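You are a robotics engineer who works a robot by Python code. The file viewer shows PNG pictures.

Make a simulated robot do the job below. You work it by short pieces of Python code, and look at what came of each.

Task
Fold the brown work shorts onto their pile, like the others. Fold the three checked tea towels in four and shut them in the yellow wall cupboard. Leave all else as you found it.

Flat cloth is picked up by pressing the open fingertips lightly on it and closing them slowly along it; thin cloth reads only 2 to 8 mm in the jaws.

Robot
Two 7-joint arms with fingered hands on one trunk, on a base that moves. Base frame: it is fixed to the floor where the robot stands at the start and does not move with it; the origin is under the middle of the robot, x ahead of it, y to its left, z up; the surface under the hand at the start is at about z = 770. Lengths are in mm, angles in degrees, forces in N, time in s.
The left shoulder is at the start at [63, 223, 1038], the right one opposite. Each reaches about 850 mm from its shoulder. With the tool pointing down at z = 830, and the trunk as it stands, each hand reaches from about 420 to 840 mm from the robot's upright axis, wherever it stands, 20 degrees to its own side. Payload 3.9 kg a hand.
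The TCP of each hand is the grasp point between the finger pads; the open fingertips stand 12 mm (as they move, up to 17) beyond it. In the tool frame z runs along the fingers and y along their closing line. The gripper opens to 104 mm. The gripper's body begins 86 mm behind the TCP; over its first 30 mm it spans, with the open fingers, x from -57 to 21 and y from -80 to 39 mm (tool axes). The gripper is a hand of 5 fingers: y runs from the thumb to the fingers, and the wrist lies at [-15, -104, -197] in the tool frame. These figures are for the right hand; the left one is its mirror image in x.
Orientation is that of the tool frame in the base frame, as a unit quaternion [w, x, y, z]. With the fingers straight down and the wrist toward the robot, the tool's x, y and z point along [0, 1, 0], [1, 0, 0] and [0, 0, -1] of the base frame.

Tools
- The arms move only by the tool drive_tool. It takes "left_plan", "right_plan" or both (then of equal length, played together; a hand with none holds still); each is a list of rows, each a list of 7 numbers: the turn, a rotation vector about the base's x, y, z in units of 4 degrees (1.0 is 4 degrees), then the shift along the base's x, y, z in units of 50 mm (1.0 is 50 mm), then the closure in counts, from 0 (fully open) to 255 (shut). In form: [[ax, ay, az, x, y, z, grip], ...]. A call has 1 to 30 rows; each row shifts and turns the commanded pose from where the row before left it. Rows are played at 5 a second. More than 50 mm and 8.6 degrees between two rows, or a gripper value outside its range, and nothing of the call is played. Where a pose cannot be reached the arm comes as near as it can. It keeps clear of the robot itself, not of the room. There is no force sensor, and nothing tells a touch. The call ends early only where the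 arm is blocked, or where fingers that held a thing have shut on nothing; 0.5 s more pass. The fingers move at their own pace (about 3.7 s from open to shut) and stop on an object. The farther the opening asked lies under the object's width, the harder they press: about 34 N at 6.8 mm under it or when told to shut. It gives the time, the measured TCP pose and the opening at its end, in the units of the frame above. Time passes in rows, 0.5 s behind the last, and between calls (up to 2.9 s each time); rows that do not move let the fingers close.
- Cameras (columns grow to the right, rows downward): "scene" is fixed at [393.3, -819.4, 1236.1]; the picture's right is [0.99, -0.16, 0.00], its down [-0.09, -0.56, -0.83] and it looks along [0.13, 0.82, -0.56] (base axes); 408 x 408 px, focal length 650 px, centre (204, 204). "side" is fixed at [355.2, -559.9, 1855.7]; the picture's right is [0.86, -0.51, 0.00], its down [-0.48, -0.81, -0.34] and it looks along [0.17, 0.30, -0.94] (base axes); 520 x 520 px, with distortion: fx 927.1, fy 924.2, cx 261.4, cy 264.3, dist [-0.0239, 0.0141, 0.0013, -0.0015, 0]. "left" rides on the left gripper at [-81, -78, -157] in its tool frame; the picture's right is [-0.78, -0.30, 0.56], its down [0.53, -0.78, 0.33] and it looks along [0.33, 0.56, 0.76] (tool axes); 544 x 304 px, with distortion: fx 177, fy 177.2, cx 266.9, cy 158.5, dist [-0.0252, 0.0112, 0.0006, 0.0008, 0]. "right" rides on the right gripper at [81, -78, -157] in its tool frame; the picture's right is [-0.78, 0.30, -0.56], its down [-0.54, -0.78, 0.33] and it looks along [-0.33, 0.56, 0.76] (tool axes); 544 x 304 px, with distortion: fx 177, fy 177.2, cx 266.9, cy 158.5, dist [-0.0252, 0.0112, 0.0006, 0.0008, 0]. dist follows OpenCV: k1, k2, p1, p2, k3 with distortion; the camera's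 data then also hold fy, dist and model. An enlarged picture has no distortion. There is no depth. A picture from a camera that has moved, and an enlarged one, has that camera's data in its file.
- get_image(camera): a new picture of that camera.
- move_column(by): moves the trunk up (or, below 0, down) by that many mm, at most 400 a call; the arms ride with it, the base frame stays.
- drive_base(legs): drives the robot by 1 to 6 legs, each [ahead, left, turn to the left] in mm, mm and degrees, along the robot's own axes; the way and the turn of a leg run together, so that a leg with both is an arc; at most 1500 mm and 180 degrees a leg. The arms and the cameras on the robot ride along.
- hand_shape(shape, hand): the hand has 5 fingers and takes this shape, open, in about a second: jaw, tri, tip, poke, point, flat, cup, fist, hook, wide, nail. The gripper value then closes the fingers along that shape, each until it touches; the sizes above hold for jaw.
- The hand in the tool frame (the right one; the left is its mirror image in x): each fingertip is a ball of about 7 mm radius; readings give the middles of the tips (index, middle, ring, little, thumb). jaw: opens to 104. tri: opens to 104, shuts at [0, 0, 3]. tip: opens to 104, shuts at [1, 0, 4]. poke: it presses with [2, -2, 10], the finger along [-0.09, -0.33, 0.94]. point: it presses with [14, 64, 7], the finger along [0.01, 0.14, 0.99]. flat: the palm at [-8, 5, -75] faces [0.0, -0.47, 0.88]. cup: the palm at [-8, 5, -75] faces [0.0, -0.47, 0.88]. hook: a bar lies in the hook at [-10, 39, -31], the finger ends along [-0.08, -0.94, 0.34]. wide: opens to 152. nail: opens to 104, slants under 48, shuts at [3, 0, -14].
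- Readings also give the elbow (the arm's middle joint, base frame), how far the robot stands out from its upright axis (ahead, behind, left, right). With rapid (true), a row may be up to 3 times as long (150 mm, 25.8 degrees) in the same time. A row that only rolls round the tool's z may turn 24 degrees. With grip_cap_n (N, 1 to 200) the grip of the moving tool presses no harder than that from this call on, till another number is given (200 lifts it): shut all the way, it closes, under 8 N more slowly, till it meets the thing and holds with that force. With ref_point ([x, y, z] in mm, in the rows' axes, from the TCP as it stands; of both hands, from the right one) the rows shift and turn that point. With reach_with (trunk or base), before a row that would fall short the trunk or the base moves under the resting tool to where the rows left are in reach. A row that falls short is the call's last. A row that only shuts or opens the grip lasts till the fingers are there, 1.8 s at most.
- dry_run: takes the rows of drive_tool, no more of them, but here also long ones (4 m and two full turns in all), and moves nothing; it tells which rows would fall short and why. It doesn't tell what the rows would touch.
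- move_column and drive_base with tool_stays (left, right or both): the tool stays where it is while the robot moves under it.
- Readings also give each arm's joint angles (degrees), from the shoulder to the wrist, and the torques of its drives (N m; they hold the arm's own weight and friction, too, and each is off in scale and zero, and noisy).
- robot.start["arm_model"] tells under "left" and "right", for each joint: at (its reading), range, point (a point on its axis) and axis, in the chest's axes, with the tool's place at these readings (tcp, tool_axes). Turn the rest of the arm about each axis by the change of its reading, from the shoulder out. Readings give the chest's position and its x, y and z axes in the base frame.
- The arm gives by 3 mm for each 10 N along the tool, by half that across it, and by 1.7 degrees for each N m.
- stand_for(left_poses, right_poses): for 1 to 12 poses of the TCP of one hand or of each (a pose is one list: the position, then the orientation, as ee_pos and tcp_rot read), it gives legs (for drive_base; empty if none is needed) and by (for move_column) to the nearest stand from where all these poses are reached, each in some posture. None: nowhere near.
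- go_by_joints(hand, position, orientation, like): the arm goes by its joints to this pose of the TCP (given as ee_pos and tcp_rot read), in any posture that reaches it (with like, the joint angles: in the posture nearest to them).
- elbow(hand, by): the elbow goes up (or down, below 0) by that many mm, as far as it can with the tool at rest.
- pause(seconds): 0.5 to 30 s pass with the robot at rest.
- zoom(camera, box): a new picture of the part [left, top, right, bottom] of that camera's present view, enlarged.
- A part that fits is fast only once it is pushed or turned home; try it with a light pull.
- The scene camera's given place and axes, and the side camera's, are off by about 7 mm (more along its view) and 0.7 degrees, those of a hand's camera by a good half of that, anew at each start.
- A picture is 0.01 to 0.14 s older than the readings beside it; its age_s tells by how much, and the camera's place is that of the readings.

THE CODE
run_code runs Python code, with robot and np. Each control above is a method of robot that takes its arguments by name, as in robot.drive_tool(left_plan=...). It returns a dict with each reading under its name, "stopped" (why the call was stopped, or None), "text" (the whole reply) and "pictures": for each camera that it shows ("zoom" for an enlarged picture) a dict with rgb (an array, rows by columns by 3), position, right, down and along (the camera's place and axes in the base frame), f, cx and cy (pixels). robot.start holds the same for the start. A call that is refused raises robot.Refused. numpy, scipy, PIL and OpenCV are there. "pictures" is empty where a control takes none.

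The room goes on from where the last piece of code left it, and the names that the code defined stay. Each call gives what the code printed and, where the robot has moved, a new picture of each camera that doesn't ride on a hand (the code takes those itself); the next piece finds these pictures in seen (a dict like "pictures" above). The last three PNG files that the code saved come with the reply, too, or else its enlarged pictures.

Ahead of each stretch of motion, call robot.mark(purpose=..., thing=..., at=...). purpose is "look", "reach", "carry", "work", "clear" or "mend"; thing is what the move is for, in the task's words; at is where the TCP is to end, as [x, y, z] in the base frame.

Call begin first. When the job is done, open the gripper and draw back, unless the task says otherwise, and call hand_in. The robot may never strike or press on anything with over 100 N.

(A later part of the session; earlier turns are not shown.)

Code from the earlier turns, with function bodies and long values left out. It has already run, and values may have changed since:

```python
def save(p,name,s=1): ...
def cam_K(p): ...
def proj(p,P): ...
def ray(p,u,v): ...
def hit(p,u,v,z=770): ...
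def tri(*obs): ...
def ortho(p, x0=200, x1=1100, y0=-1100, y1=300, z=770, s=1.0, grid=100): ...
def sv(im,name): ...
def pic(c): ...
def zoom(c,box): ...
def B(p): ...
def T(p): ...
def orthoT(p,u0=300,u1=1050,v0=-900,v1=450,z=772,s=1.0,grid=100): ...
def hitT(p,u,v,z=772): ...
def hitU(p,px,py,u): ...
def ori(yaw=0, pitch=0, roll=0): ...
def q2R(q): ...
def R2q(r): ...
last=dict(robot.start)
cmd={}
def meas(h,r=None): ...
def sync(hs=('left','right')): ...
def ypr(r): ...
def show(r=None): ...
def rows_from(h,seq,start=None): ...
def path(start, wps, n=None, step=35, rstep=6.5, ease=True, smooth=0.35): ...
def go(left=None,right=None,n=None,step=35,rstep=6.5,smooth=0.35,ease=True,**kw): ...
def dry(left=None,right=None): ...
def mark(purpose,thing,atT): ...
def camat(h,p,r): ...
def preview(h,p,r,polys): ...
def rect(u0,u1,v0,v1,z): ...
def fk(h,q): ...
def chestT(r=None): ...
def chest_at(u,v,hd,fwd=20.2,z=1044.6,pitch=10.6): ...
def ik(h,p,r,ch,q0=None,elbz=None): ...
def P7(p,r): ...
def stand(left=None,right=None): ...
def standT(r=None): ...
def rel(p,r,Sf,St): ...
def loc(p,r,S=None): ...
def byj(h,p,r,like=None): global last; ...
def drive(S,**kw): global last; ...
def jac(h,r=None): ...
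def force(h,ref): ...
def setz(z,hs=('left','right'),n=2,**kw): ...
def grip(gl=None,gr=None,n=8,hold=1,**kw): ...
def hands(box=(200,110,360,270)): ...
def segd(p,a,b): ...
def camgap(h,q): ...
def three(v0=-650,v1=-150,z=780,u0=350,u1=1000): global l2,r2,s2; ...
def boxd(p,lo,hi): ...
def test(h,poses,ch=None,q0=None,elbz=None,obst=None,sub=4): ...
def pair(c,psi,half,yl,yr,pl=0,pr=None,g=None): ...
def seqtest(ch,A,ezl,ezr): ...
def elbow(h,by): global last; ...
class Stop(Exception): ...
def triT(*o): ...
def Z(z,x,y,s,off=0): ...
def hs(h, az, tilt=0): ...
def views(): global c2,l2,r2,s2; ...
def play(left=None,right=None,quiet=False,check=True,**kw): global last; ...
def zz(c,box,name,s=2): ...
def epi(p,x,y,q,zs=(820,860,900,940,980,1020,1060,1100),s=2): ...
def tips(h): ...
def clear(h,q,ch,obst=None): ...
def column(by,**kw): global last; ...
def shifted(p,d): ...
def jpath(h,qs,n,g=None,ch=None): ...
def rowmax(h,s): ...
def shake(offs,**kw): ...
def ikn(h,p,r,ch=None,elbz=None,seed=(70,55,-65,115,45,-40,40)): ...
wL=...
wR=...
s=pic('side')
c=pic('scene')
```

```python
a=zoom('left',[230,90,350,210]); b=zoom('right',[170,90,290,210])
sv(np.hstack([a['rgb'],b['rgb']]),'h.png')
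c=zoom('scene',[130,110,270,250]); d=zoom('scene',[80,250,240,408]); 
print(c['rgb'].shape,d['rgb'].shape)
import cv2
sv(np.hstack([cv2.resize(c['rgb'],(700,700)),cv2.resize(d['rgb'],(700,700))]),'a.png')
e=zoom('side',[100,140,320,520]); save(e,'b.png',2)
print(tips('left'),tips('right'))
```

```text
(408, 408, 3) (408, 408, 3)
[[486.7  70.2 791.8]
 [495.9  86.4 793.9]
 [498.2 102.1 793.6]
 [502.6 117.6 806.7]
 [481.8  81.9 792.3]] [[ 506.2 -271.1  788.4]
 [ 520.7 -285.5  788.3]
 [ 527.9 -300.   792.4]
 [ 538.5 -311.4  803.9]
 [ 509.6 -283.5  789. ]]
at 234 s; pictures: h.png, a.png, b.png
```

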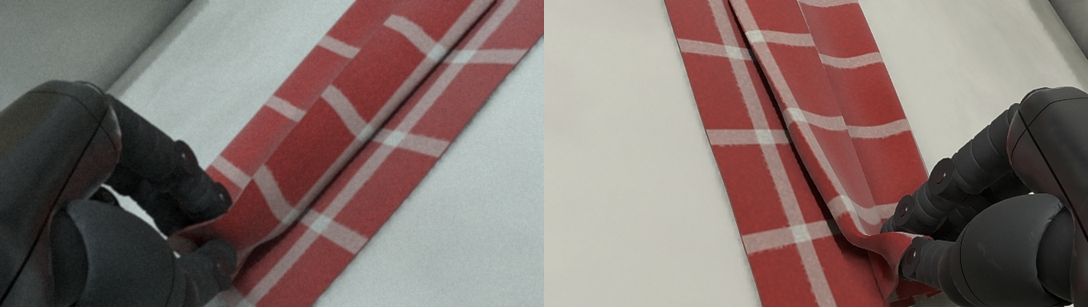

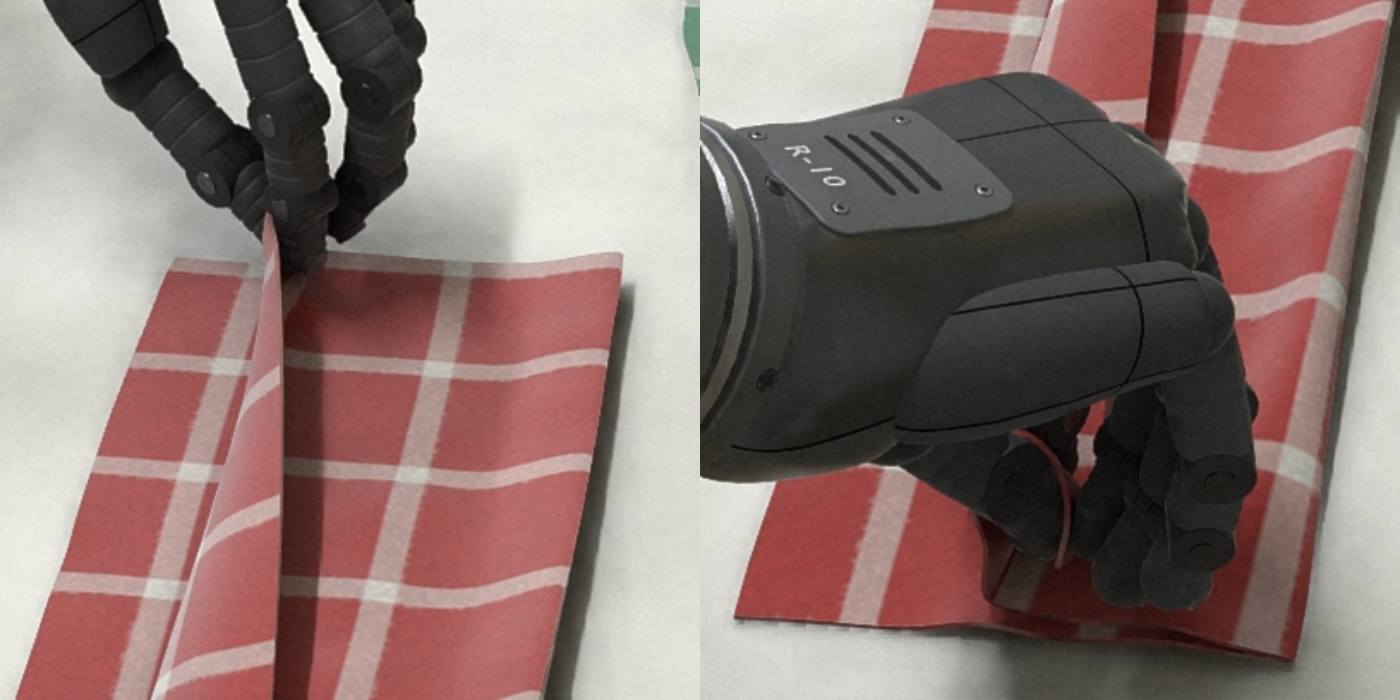

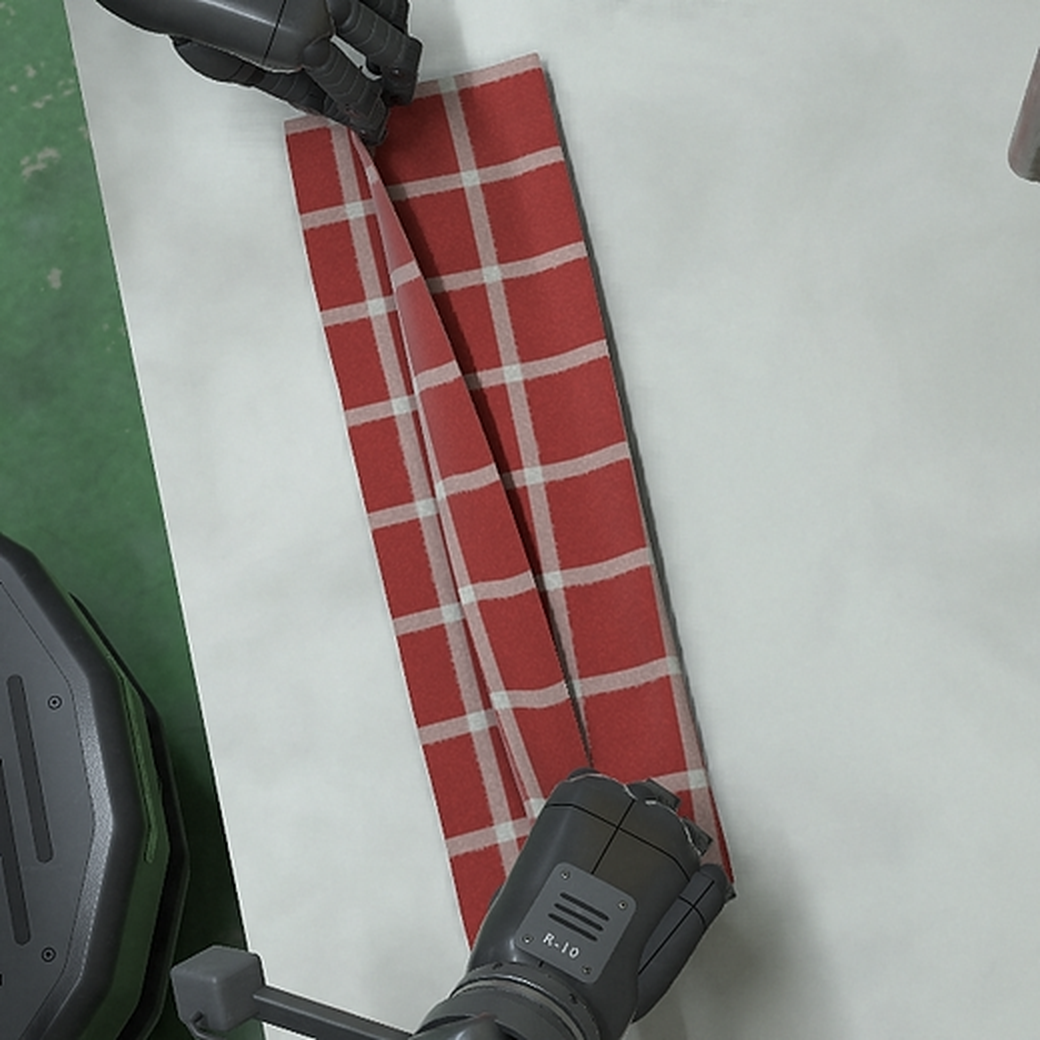

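```python
mark('work','red tea towel',(430,-280,800))
pl,rl,_=cmd['left']; pr,rr,_=cmd['right']
L=[(pl+np.array([-2*i,0,0]),rl,255-(255-175)*i/5) for i in range(1,6)]
R=[(pr+np.array([-3*i,2*i/5,0]),rr,255-(255-175)*i/5) for i in range(1,6)]
L+=[L[-1]]; R+=[R[-1]]
L+=path(L[-1],[((445,80,793),None,None),((425,80,803),None,None)],6)
R+=path(R[-1],[((450,-282,793),None,None),((428,-282,803),None,None)],6)
play(left=L,right=R)
three(-400,200,776,380,700)
e=zoom('side',[100,140,320,520]); save(e,'b.png',2)
c=zoom('scene',[60,110,300,408]); save(c,'a.png',2)
```

```text
t 237.1 stopped: None
  left [425.6  79.9 804.2] ypr [-28.1  24.    0.4] w 31.8 err [ 0.6 -0.1  1.2] elb [ 130.7  427.  1026. ] q [ 39.4  54.  -76.7 115.4  -9.1 -35.7  71.6]
  right [ 427.6 -280.9  803.5] ypr [47.9 12.2  0.1] w 33.2 err [-0.4  1.1  0.5] elb [  87.7 -549.1 1035. ] q [ 27.   60.1 -46.7 103.4  78.4 -33.7 -25. ]
  base [-17.5 -51.1] 0.0 chest [ -40.3  -50.5 1188.8] trunk [-303.0, 88.0]
at 237 s; pictures: scene, side, c.png, b.png, a.png
```

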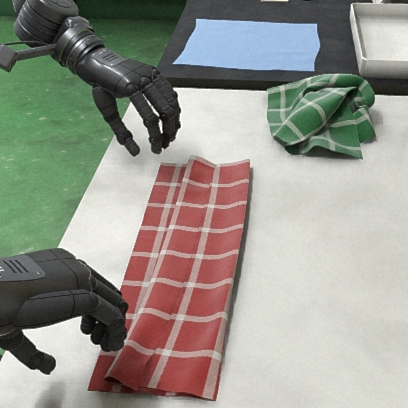

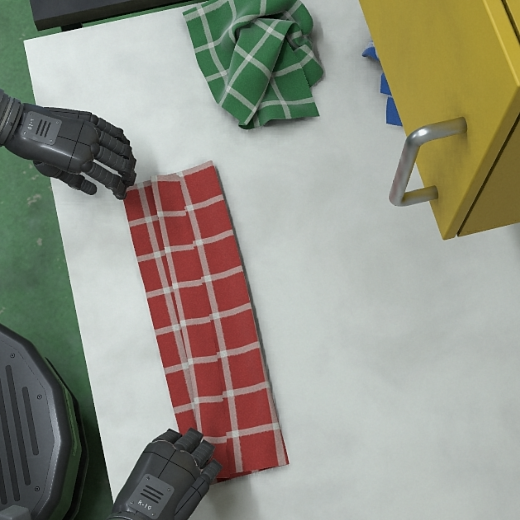

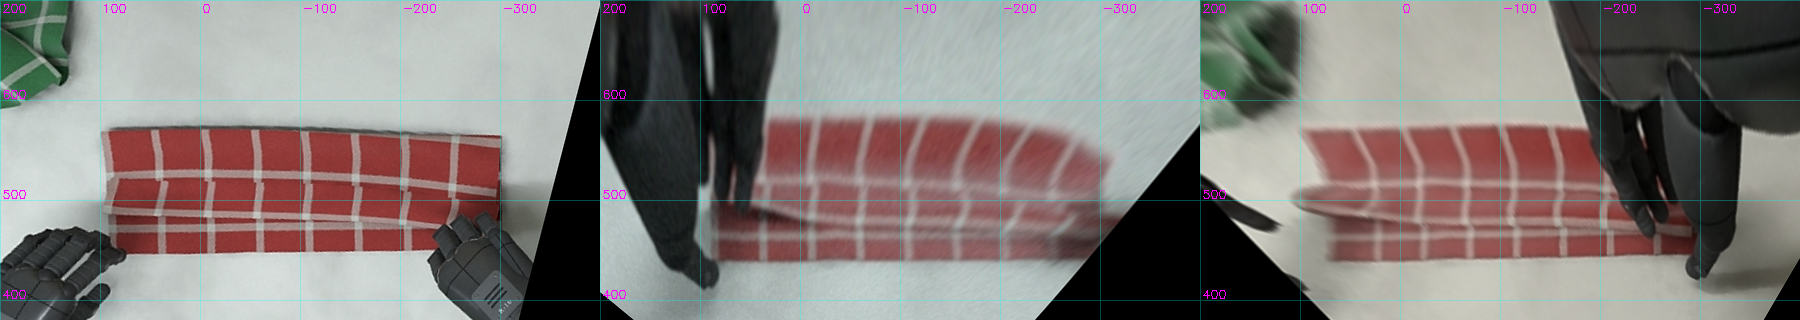

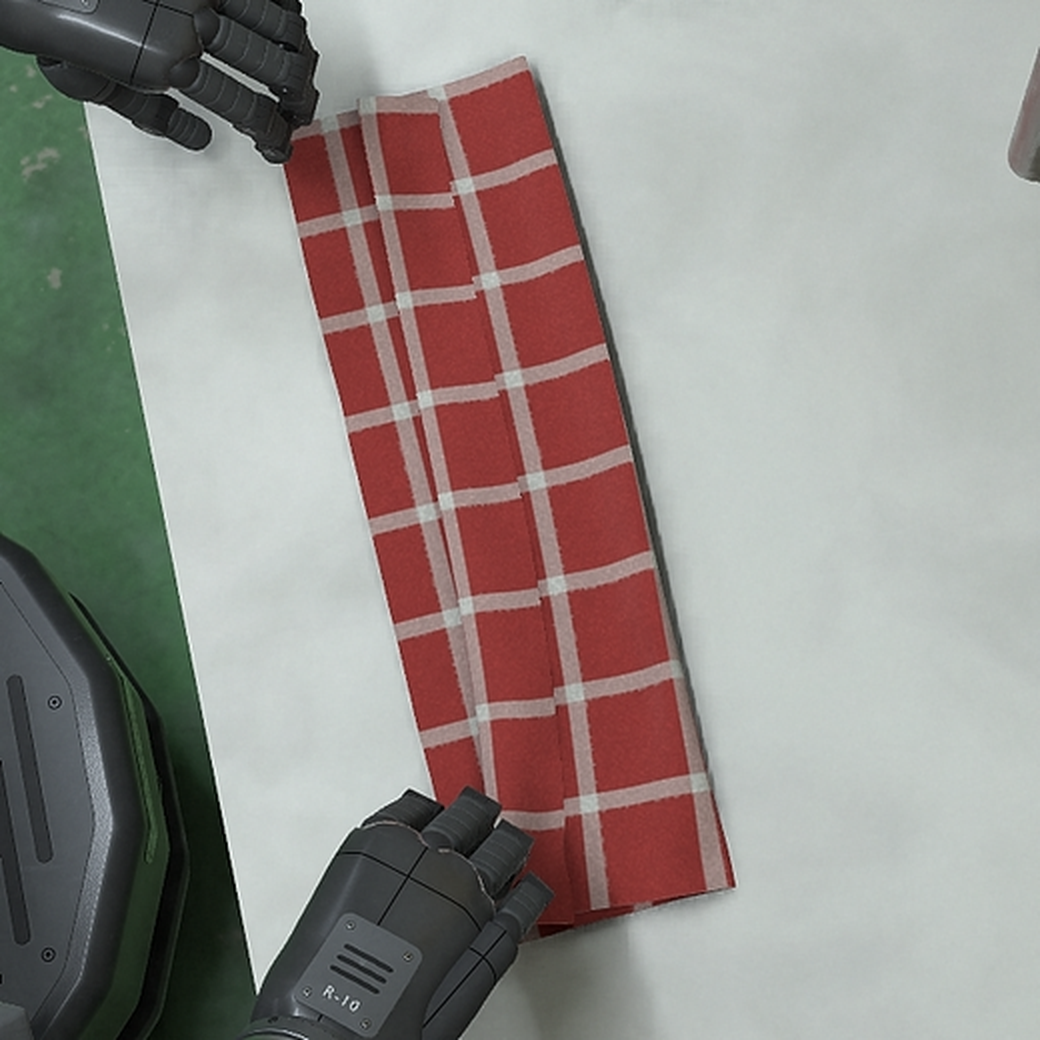

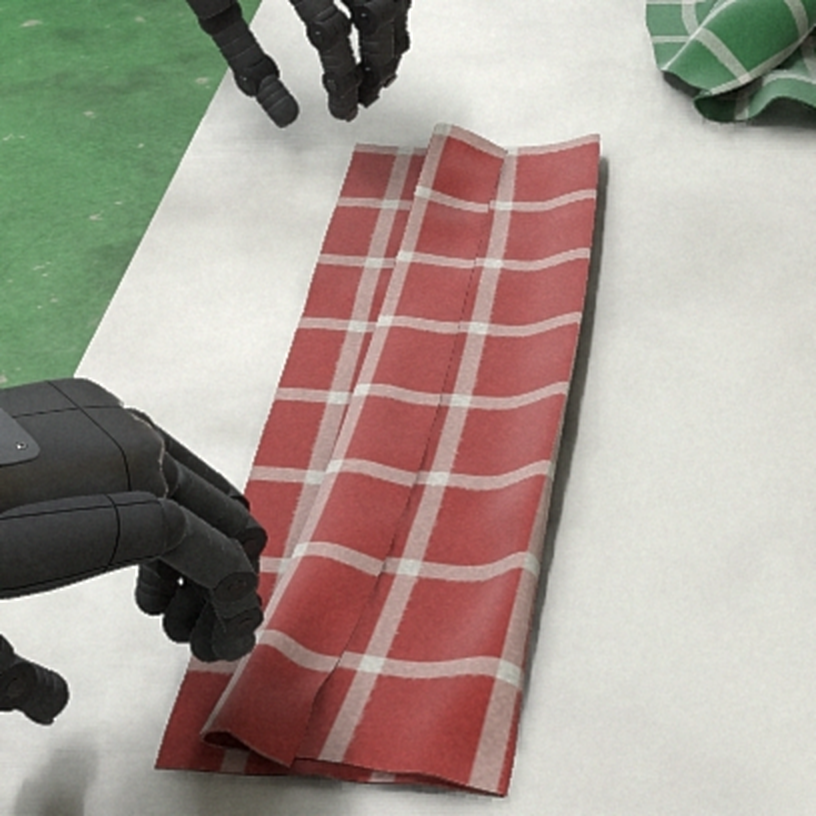

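```python
z1=zz('scene',[85,345,165,405],'a.png',2)
z2=zz('right',[130,120,300,260],'b.png',2)
z3=zz('side',[130,150,220,240],'c.png',2)
print(z1['f'],z1['rgb'].shape)
print(tips('left'),tips('right'))
```

```text
3317.4 (408, 408, 3)
[[442.6  63.6 810.7]
 [451.5  78.7 810.1]
 [457.3  93.4 812.7]
 [462.8 108.  826.2]
 [407.5  89.2 791.6]] [[ 438.3 -259.5  804.5]
 [ 451.9 -271.3  804.8]
 [ 463.2 -282.1  808.1]
 [ 474.5 -293.3  820.3]
 [ 412.2 -298.1  795.3]]
at 237 s; pictures: a.png, b.png, c.png
```

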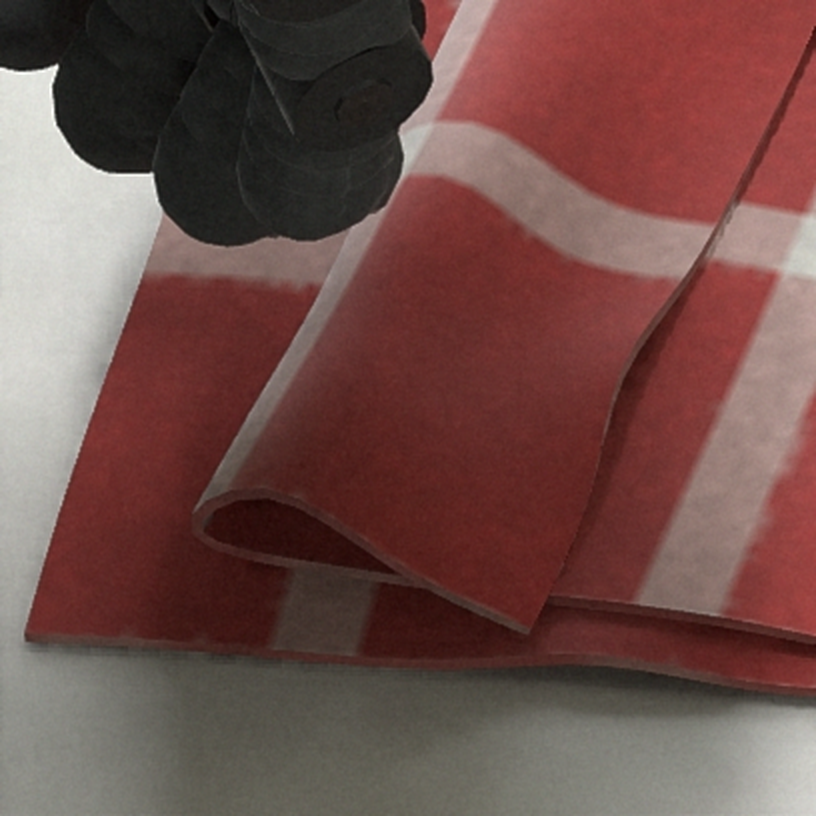

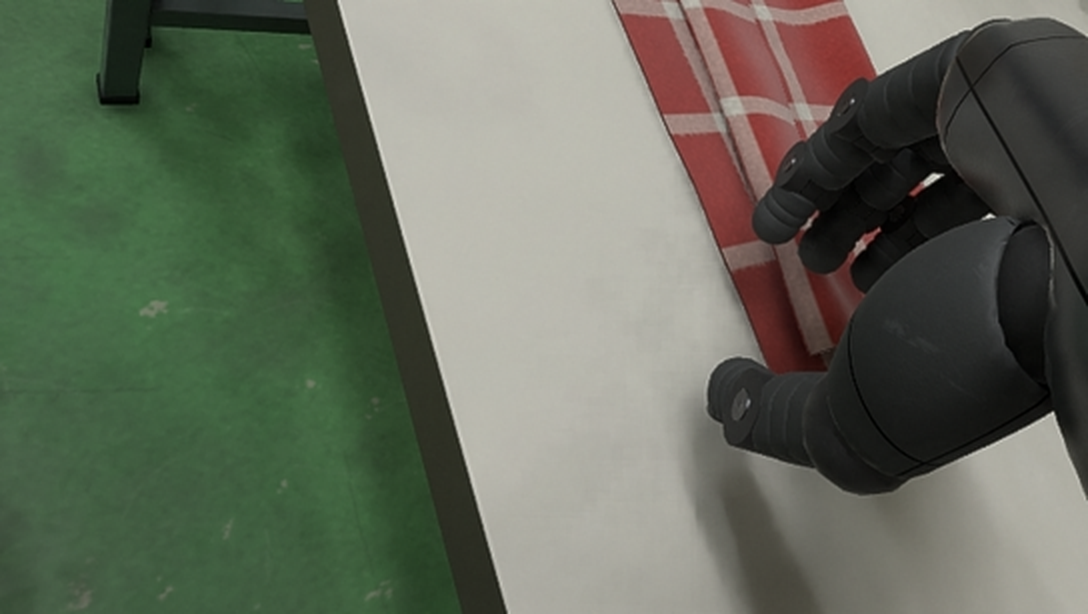

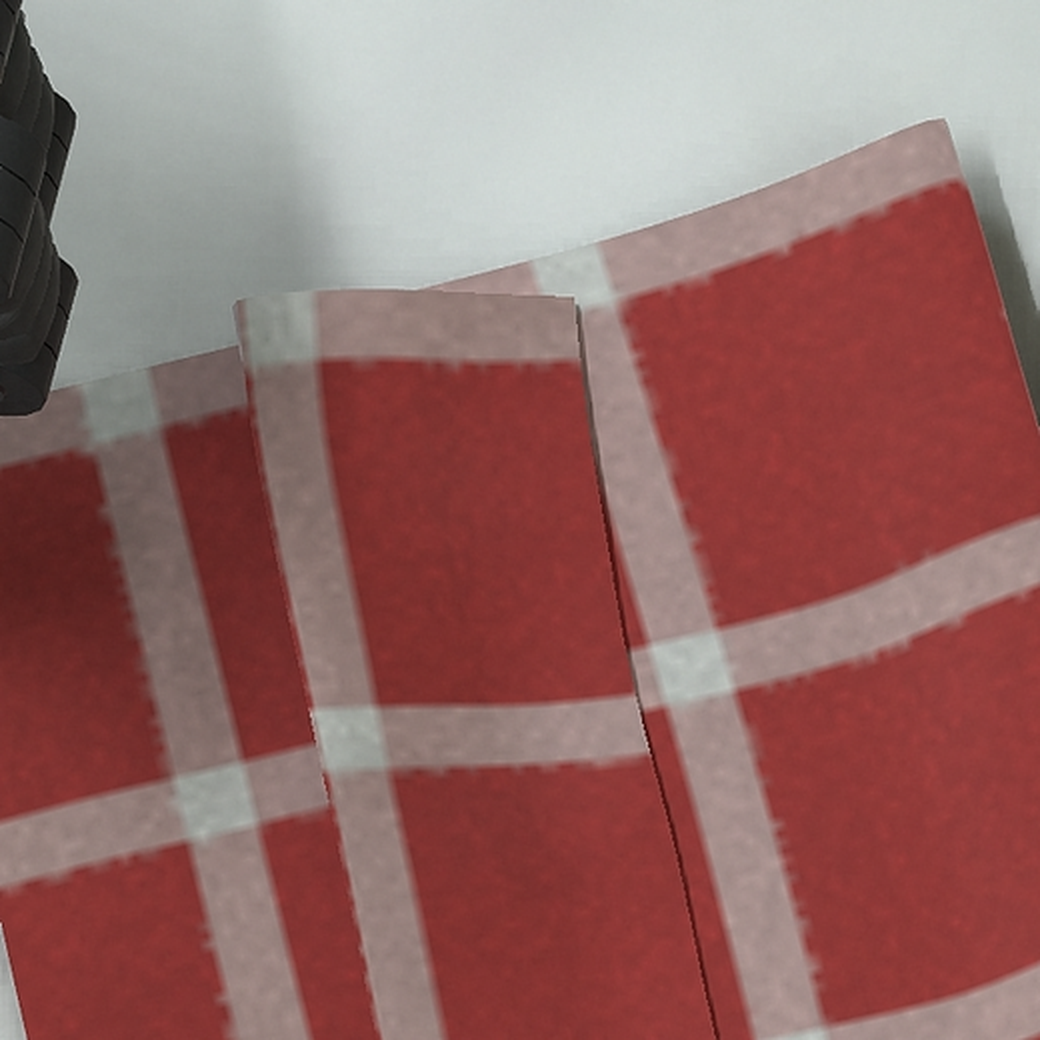

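```python
print(np.array(last['left_fingertips'])); print(np.array(last['right_fingertips']))
print([ (j['range']) for j in robot.start['arm_model']['right']['joints']] if 'joints' in robot.start['arm_model']['right'] else robot.start['arm_model']['right'].keys())
def tcp_for(h,tipT,rot,k=1):
    return np.array(tipT,float)-rot.apply(np.array(last[h+'_fingertips'])[k])
rl=ori(-10,-5); rr=ori(8,-5)
pl=tcp_for('left',(514,30,784.3),rl); pr=tcp_for('right',(505,-235,784.3),rr)
print(pl,pr)
for h,p,r in (('left',pl,rl),('right',pr,rr)):
    print(p+r.apply(np.array(last[h+'_fingertips'])))
    test(h,[(p+[0,0,25],r),(p,r),(p-[90,0,0],r)])
```

```text
[[ -6.3  23.3   3.2]
 [ 11.2  23.7   4.2]
 [ 26.9  23.1   1.2]
 [ 42.5  26.7 -11.9]
 [ -0.4 -23.7   3.2]]
[[  6.4  22.8   3.9]
 [-11.6  23.2   3.7]
 [-27.2  23.5   0.3]
 [-43.1  25.4 -11.8]
 [ -0.1 -24.3   3.1]]
dict_keys(['at', 'range', 'point', 'axis', 'slides', 'tcp', 'tool_axes'])
[489.2  23.  790.5] [ 480.8 -226.7  790. ]
[[510.7  12.8 785.3]
 [514.   30.  784.3]
 [516.4  45.5 787.3]
 [523.8  60.1 800.1]
 [465.6  26.8 789.4]]
   l [489.  23. 816.] e 0.0 q [ 61.  29. -79.  95.  36. -70.  59.] elb [ 256.  315. 1040.] cam 107 cup/table [246  71]
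   l [489.  23. 791.] e 0.0 q [ 59.  28. -80.  92.  34. -67.  59.] elb [ 252.  311. 1029.] cam 107 cup/table [249  64]
   l [399.  23. 791.] e 0.0 q [ 54.  34. -82. 111.  26. -76.  69.] elb [ 223.  341. 1015.] cam 107 cup/table [279  64]
[[ 502.1 -217.2  784.1]
 [ 505.  -235.   784.3]
 [ 507.8 -250.4  787.7]
 [ 512.9 -265.7  799.5]
 [ 456.6 -230.2  789. ]]
   r [ 481. -227.  815.] e 0.0 q [ 37.  35. -44. 101.  30. -76.  36.] elb [ 170. -448.  970.] cam 107 cup/table [238  77]
   r [ 481. -227.  790.] e 0.0 q [ 35.  34. -45.  98.  29. -72.  36.] elb [ 164. -444.  963.] cam 107 cup/table [242  64]
   r [ 391. -227.  790.] e 0.0 q [ 24.  42. -45. 117.  24. -76.  44.] elb [ 108. -480.  960.] cam 107 cup/table [270  64]
at 237 s; pictures: none, as the robot has not moved
```

```python
print(robot.start['arm_model']['right']['range'])
rl=ori(-14,-3); rr=ori(12,-3)
pl=tcp_for('left',(514,30,784.0),rl); pr=tcp_for('right',(505,-235,784.0),rr)
mark('reach','red tea towel',pr)
go(left=[((455,55,820),None,None),(pl+[0,0,22],rl,None),(pl,rl,None)],right=[((450,-258,820),None,None),(pr+[0,0,22],rr,None),(pr,rr,None)],n=9,smooth=0.2)
print(tips('left'),tips('right'))
c=zoom('scene',[60,110,300,408]); save(c,'a.png',2)
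hands((150,80,400,300))
```

```text
[[-66.0, 170.0], [-23.0, 147.0], [-147.0, 147.0], [2.0, 144.0], [-164.0, 164.0], [-115.0, 115.0], [-172.0, 172.0]]
t 240.3 stopped: None
  left [489.6  24.1 790.1] ypr [-14.2  -2.9   0.2] w 32.0 err [ 1.1 -0.7  0.7] elb [ 252.7  321.7 1041. ] q [ 61.   30.3 -83.5  94.   33.9 -62.4  58.7]
  right [ 480.4 -227.7  788.9] ypr [12.3 -3.   0.1] w 33.2 err [ 0.3  0.7 -0. ] elb [ 160.4 -458.5  970. ] q [ 35.1  36.9 -47.2  99.7  30.6 -67.6  33.5]
  base [-17.5 -51.1] 0.0 chest [ -38.8  -50.4 1189.2] trunk [-303.0, 88.0]
[[510.5  12.4 785.7]
 [515.1  29.3 784.7]
 [518.5  44.6 787.8]
 [526.4  58.6 800.8]
 [466.4  29.6 788.1]] [[ 501.1 -216.6  783.8]
 [ 505.3 -234.1  784. ]
 [ 509.1 -249.3  787.3]
 [ 515.  -264.3  799.2]
 [ 456.5 -233.   787.1]]
at 240 s; pictures: scene, side, a.png, h.png
```

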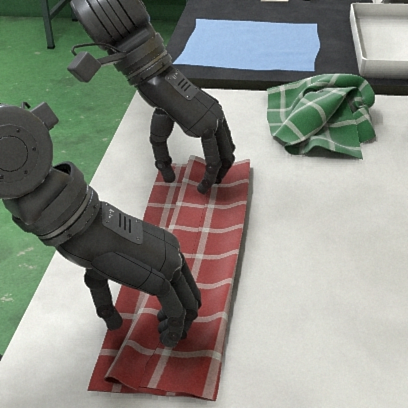

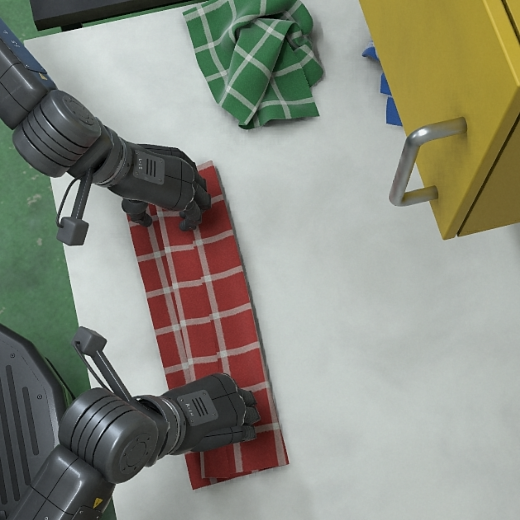

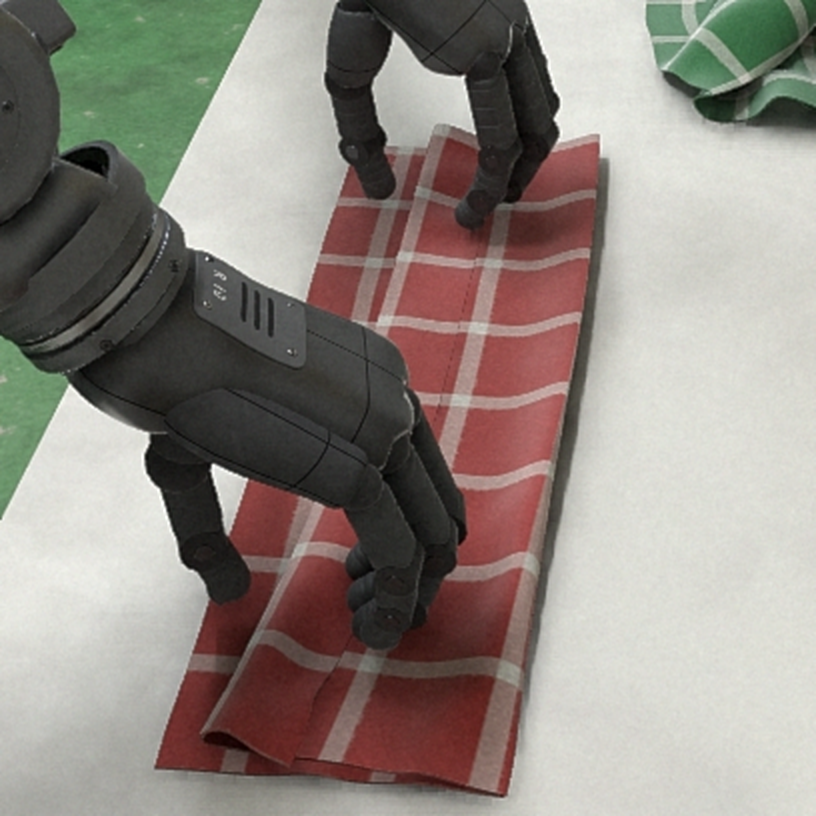

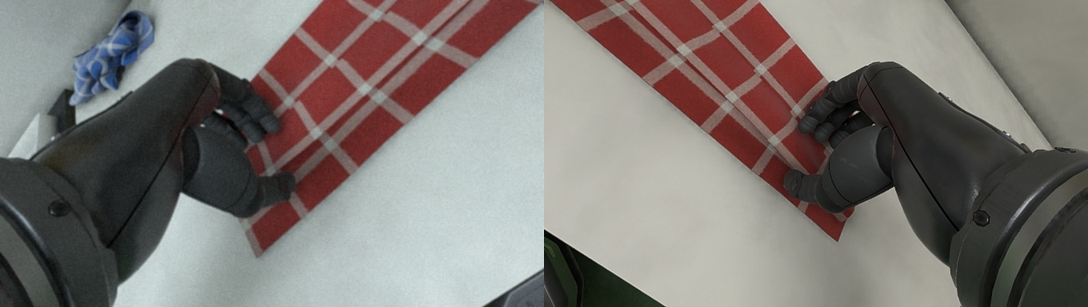

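```python
mark('work','red tea towel',pr-[85,0,0])
go(left=[(pl-[45,0,1.0],None,None)],right=[(pr-[45,0,0.3],None,None)],n=6)
c=zoom('scene',[60,110,300,408]); save(c,'a.png',2)
hands((180,90,340,270))
```

```text
t 241.9 stopped: None
  left [443.7  24.1 789.4] ypr [-14.2  -2.8   0.3] w 32.0 err [ 0.2 -0.7  1. ] elb [ 239.7  337.7 1036. ] q [ 59.   33.6 -85.1 103.8  29.5 -66.6  64.8]
  right [ 434.6 -227.9  789.4] ypr [12.1 -2.9  0.2] w 33.2 err [-0.5  0.5  0.8] elb [ 132.5 -477.   967. ] q [ 29.5  41.  -46.6 109.5  27.7 -69.6  38.1]
  base [-17.5 -51.1] 0.0 chest [ -39.3  -50.5 1188.9] trunk [-303.0, 88.0]
at 242 s; pictures: scene, side, a.png, h.png
```

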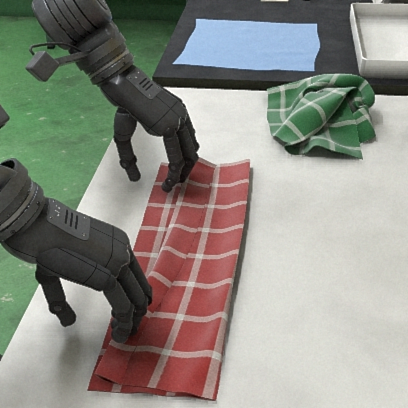

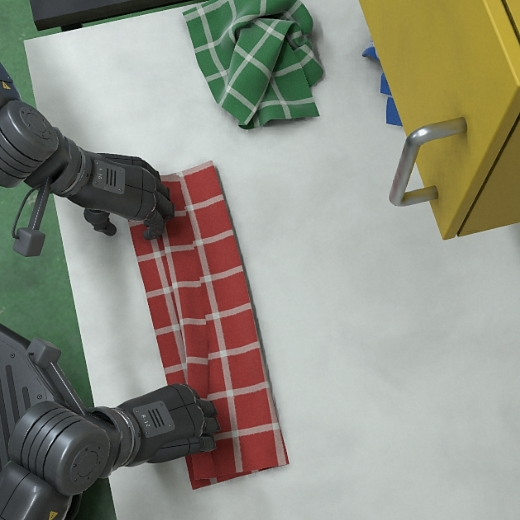

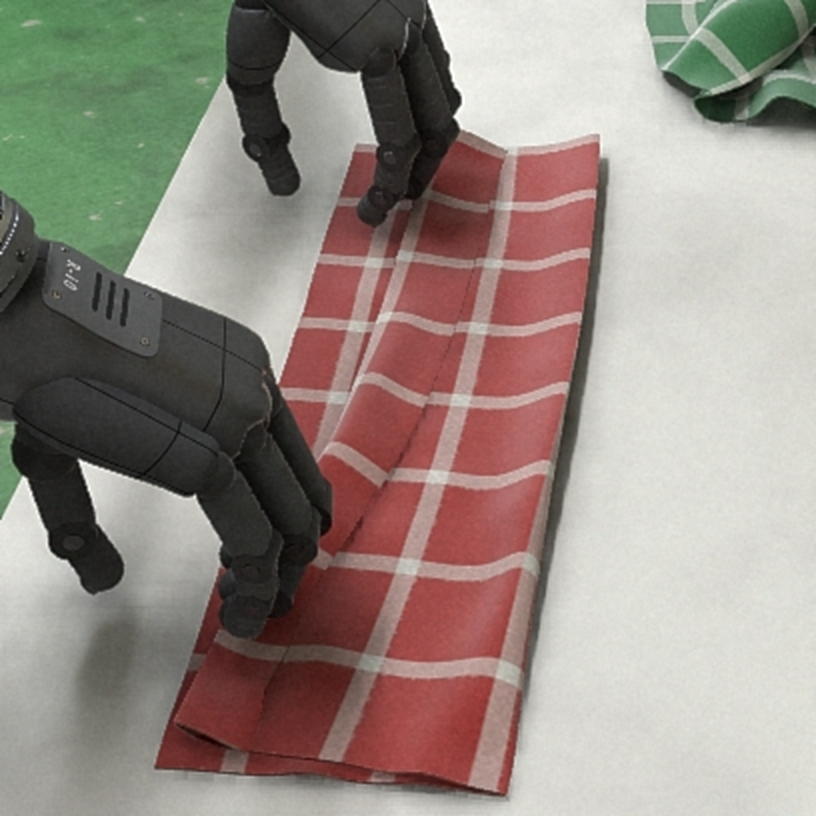

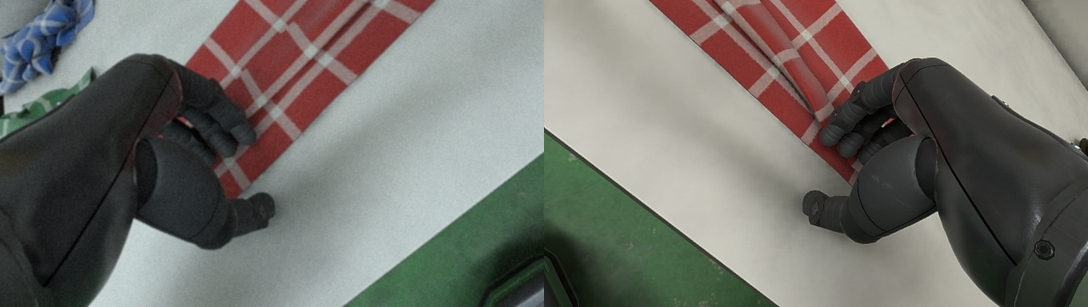

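```python
mark('mend','red tea towel',pr-[85,0,1])
ref=last
pl2=pl+[2,0,-3.2]; pr2=pr+[-17,0,-1.3]
go(left=[(pl-[42,0,-18],None,None),(pl2+[0,0,18],None,None),(pl2,None,None)],right=[(pr-[44,0,-16],None,None),(pr2+[0,0,16],None,None),(pr2,None,None)],n=7,smooth=0.1)
print(force('left',ref)[:3],force('right',ref)[:3])
go(left=[(pl2-[40,0,0],None,None)],right=[(pr2-[25,0,0],None,None)],n=6)
print(force('left',ref)[:3],force('right',ref)[:3])
c=zoom('scene',[60,110,300,408]); save(c,'a.png',2)
hands((180,90,340,270))
```

```text
t 243.8 stopped: None
  left [491.5  23.7 787.4] ypr [-14.2  -3.1   0.2] w 32.0 err [ 1.  -1.1  1.2] elb [ 252.3  319.5 1039. ] q [ 60.8  30.  -83.2  93.1  34.1 -62.1  58.1]
  right [ 462.7 -227.8  788.2] ypr [12.3 -3.   0.1] w 33.2 err [-0.4  0.6  0.6] elb [ 149.3 -466.9  970. ] q [ 33.2  38.7 -47.4 103.5  29.7 -68.2  35.6]
  base [-17.5 -51.1] 0.0 chest [ -38.8  -50.5 1188.9] trunk [-303.0, 88.0]
[-2.1  0.6 -0.4] [-0.2 -1.  -0.3]
t 245.5 stopped: None
  left [450.6  23.8 787.2] ypr [-14.2  -3.1   0.2] w 32.0 err [ 0. -1.  1.] elb [ 240.6  334.8 1035. ] q [ 59.   33.1 -84.7 102.1  30.2 -65.8  63.7]
  right [ 437.7 -228.3  788.2] ypr [12.1 -3.   0.1] w 33.2 err [-0.4  0.1  0.6] elb [ 134.4 -476.4  968. ] q [ 30.1  41.  -47.1 108.8  28.  -69.3  38.1]
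  base [-17.5 -51.1] 0.0 chest [ -39.1  -50.5 1188.5] trunk [-303.0, 88.0]
[-0.5  0.1 -0.4] [ 0.4 -0.  -0.2]
at 246 s; pictures: scene, side, a.png, h.png
```

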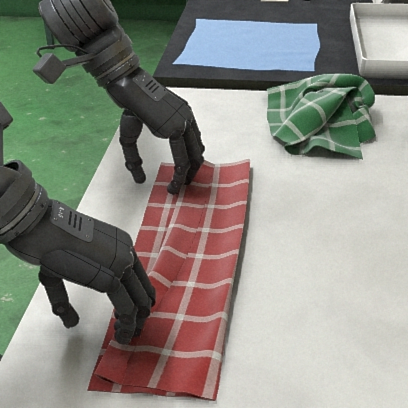

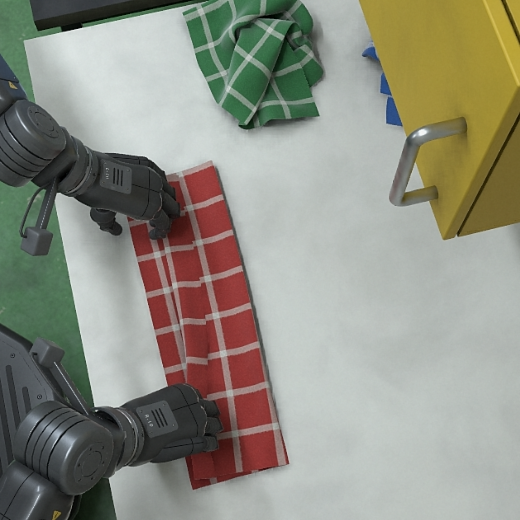

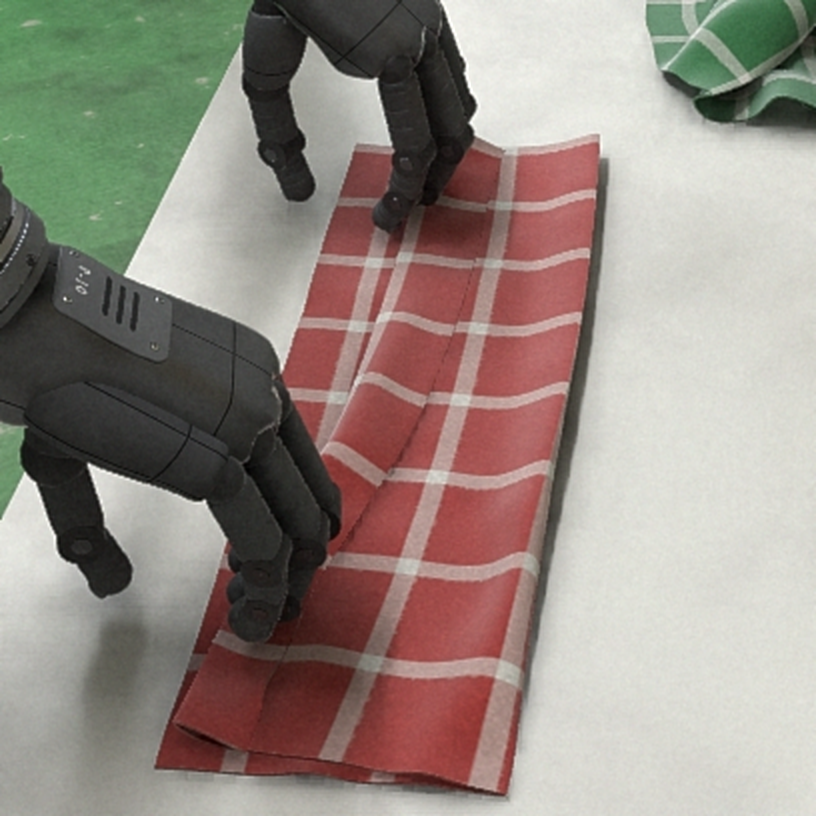

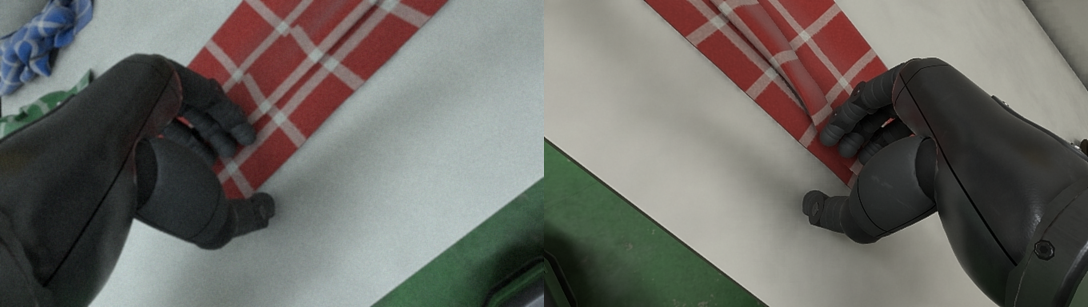

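```python
z1=zoom('scene',[95,285,165,355]); z2=zoom('scene',[145,150,215,220])
sv(np.hstack([cv2.resize(z1['rgb'],(816,816)),cv2.resize(z2['rgb'],(816,816))]),'a.png')
z3=zoom('left',[225,120,315,210]); z4=zoom('right',[229,120,319,210])
sv(np.vstack([cv2.resize(z3['rgb'],None,fx=2,fy=2),cv2.resize(z4['rgb'],None,fx=2,fy=2)]),'b.png')
print(tips('left'),tips('right'))
```

```text
[[471.4  12.  782.7]
 [476.   28.9 781.8]
 [479.5  44.2 784.8]
 [487.4  58.3 797.8]
 [427.4  29.2 785.3]] [[ 458.4 -217.3  783.1]
 [ 462.6 -234.8  783.3]
 [ 466.3 -249.9  786.6]
 [ 472.1 -265.   798.5]
 [ 413.8 -233.5  786.4]]
at 246 s; pictures: a.png, b.png
```

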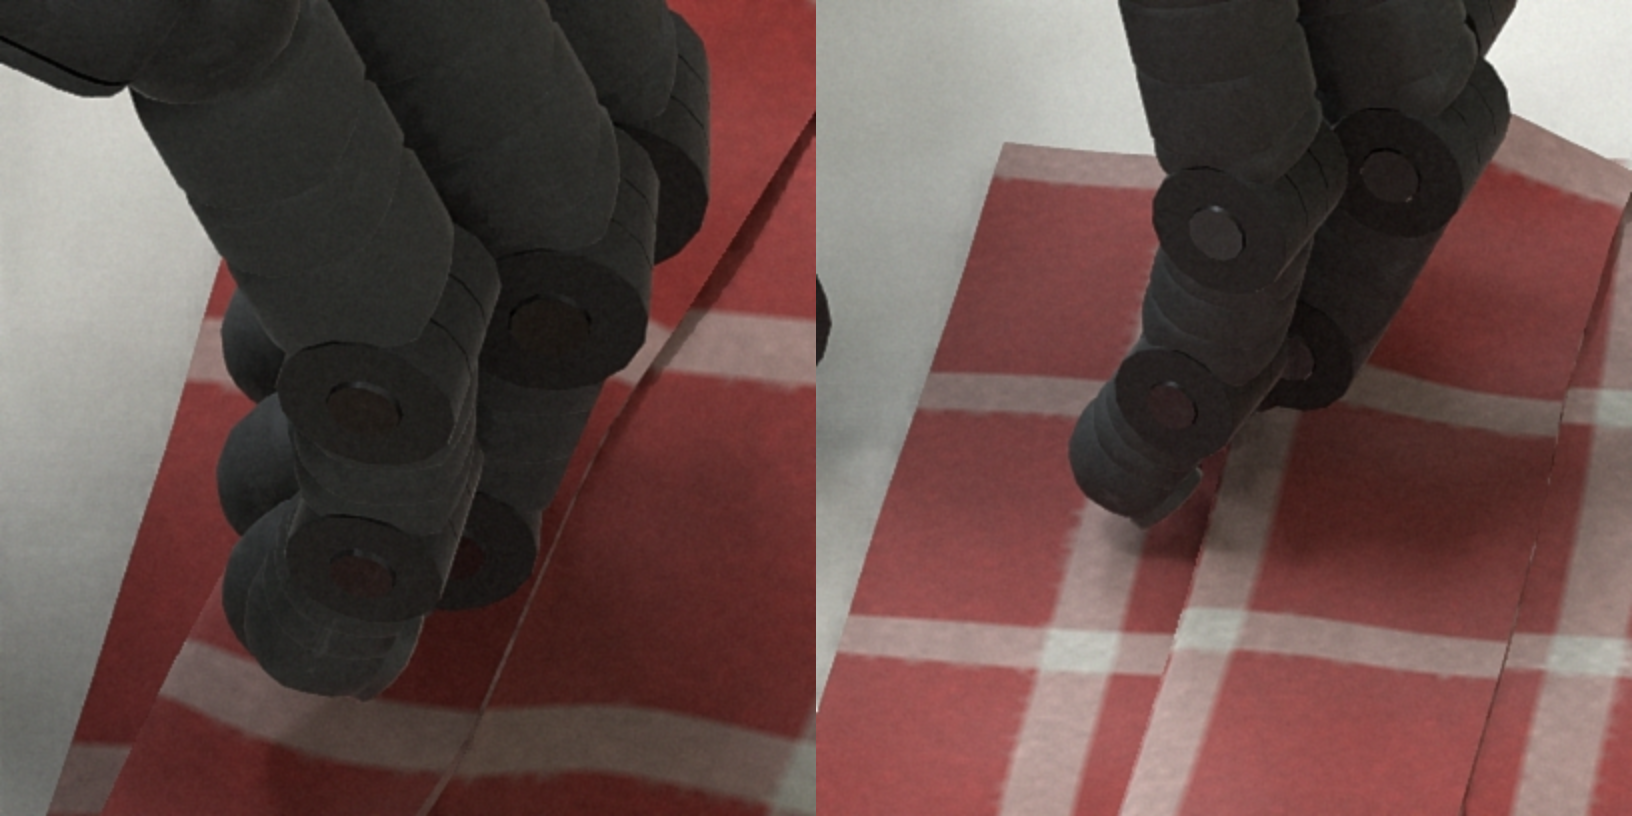

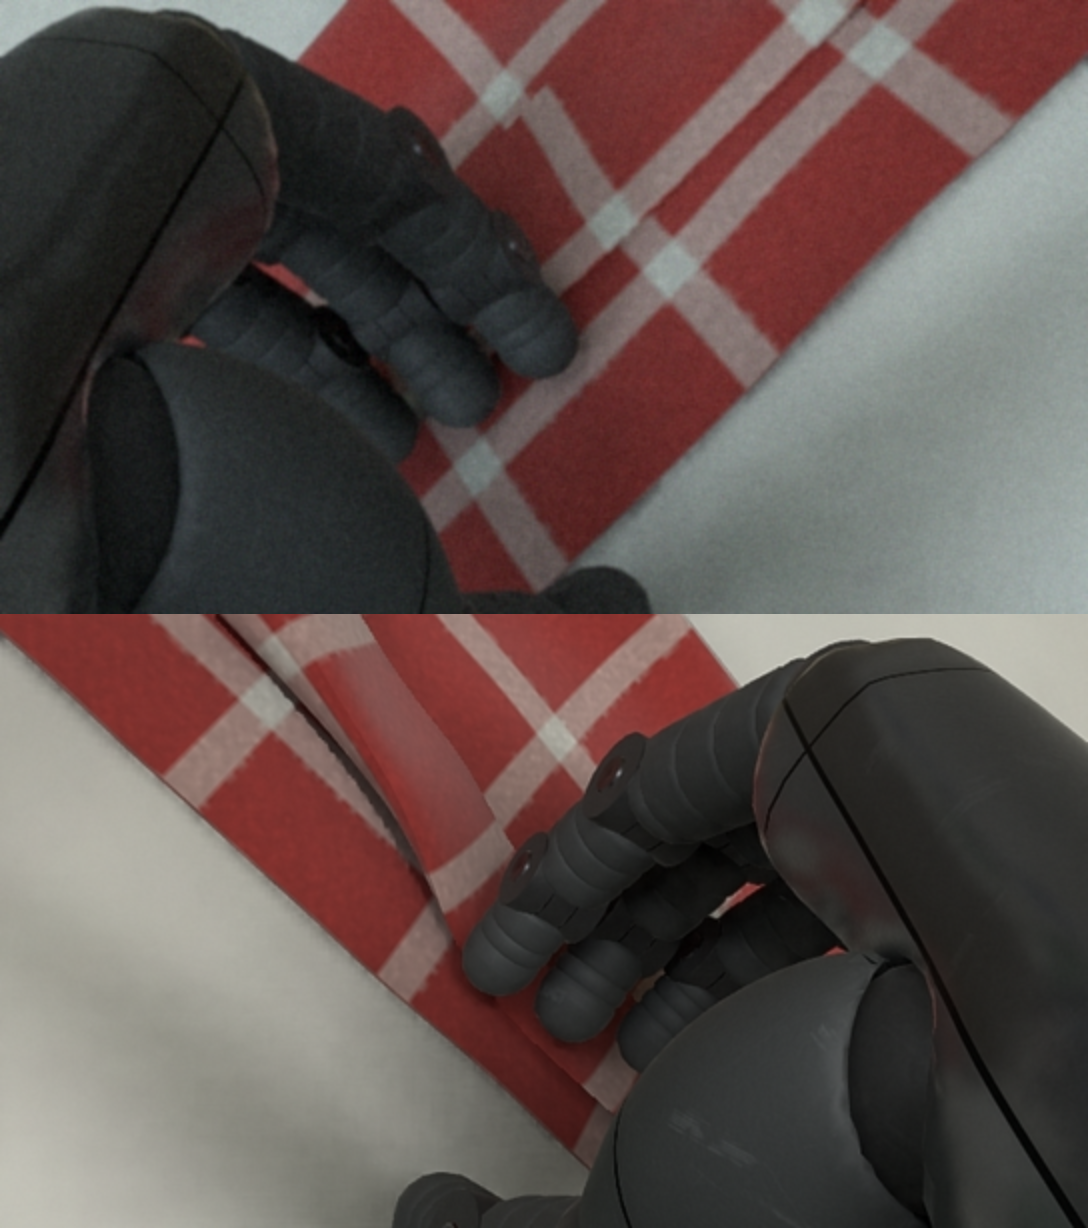

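```python
rl=ori(-13,0); rr=ori(11,0)
yl=rl.apply([0,1,0]); yr=rr.apply([0,1,0])
c0=215; hw=lambda c:(104-0.41*c)/2+7
Tl=np.array([512,5,783.0]); Tr=np.array([486,-205,783.3])
pl=Tl+yl*hw(c0); pr=Tr+yr*hw(c0)
mark('mend','red tea towel',pr-yr*40)
a,b=cmd['left'][0],cmd['right'][0]
go(left=[(a+[5,0,20],None,190),(pl+[0,0,22],rl,c0),(pl,rl,c0)],right=[(b+[5,0,20],None,190),(pr+[0,0,22],rr,c0),(pr,rr,c0)],n=8,smooth=0.1)
print(force('left',ref)[:3],force('right',ref)[:3])
def spread(cs):
    return play(left=[(pl-yl*(hw(c)-hw(c0)),rl,c) for c in cs],right=[(pr-yr*(hw(c)-hw(c0)),rr,c) for c in cs])
spread([c0-12*i for i in range(1,9)])
print(force('left',ref)[:3],force('right',ref)[:3])
c=zoom('scene',[60,110,300,408]); save(c,'a.png',2)
hands((180,90,340,270))
```

```text
t 247.6 stopped: None
  left [527.1   0.7 784.3] ypr [-13.1  -0.2  -0. ] w 16.5 err [ 0.5 -0.9  1.3] elb [ 266.1  290.2 1036. ] q [ 61.5  24.3 -83.1  84.5  32.  -58.8  58.4]
  right [ 500.  -200.9  783.8] ypr [11.2 -0.   0.2] w 15.2 err [-0.6  1.2  0.5] elb [ 171.  -433.6  959. ] q [ 35.8  32.  -48.2  96.2  25.  -66.   35.8]
  base [-17.5 -51.1] 0.0 chest [ -38.6  -50.5 1188.9] trunk [-303.0, 88.0]
[-5.   2.1  1.2] [-1.  -1.3 -1.1]
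t 249.9 stopped: None
  left [508.3   4.8 784.3] ypr [-13.   -0.2  -0. ] w 54.2 err [ 0.9 -1.2  1.3] elb [ 258.5  301.5 1033. ] q [ 60.2  26.4 -83.1  89.4  30.1 -60.8  60.5]
  right [ 480.9 -205.3  783.7] ypr [11.2 -0.   0.2] w 55.0 err [-0.4  0.6  0.4] elb [ 157.5 -444.8  957. ] q [ 33.3  34.1 -47.8 100.5  24.  -66.9  37.4]
  base [-17.5 -51.1] 0.0 chest [ -38.8  -50.4 1188.9] trunk [-303.0, 88.0]
[-4.4  2.4  0.9] [ 0.2 -1.5 -1. ]
at 250 s; pictures: scene, side, a.png, h.png
```

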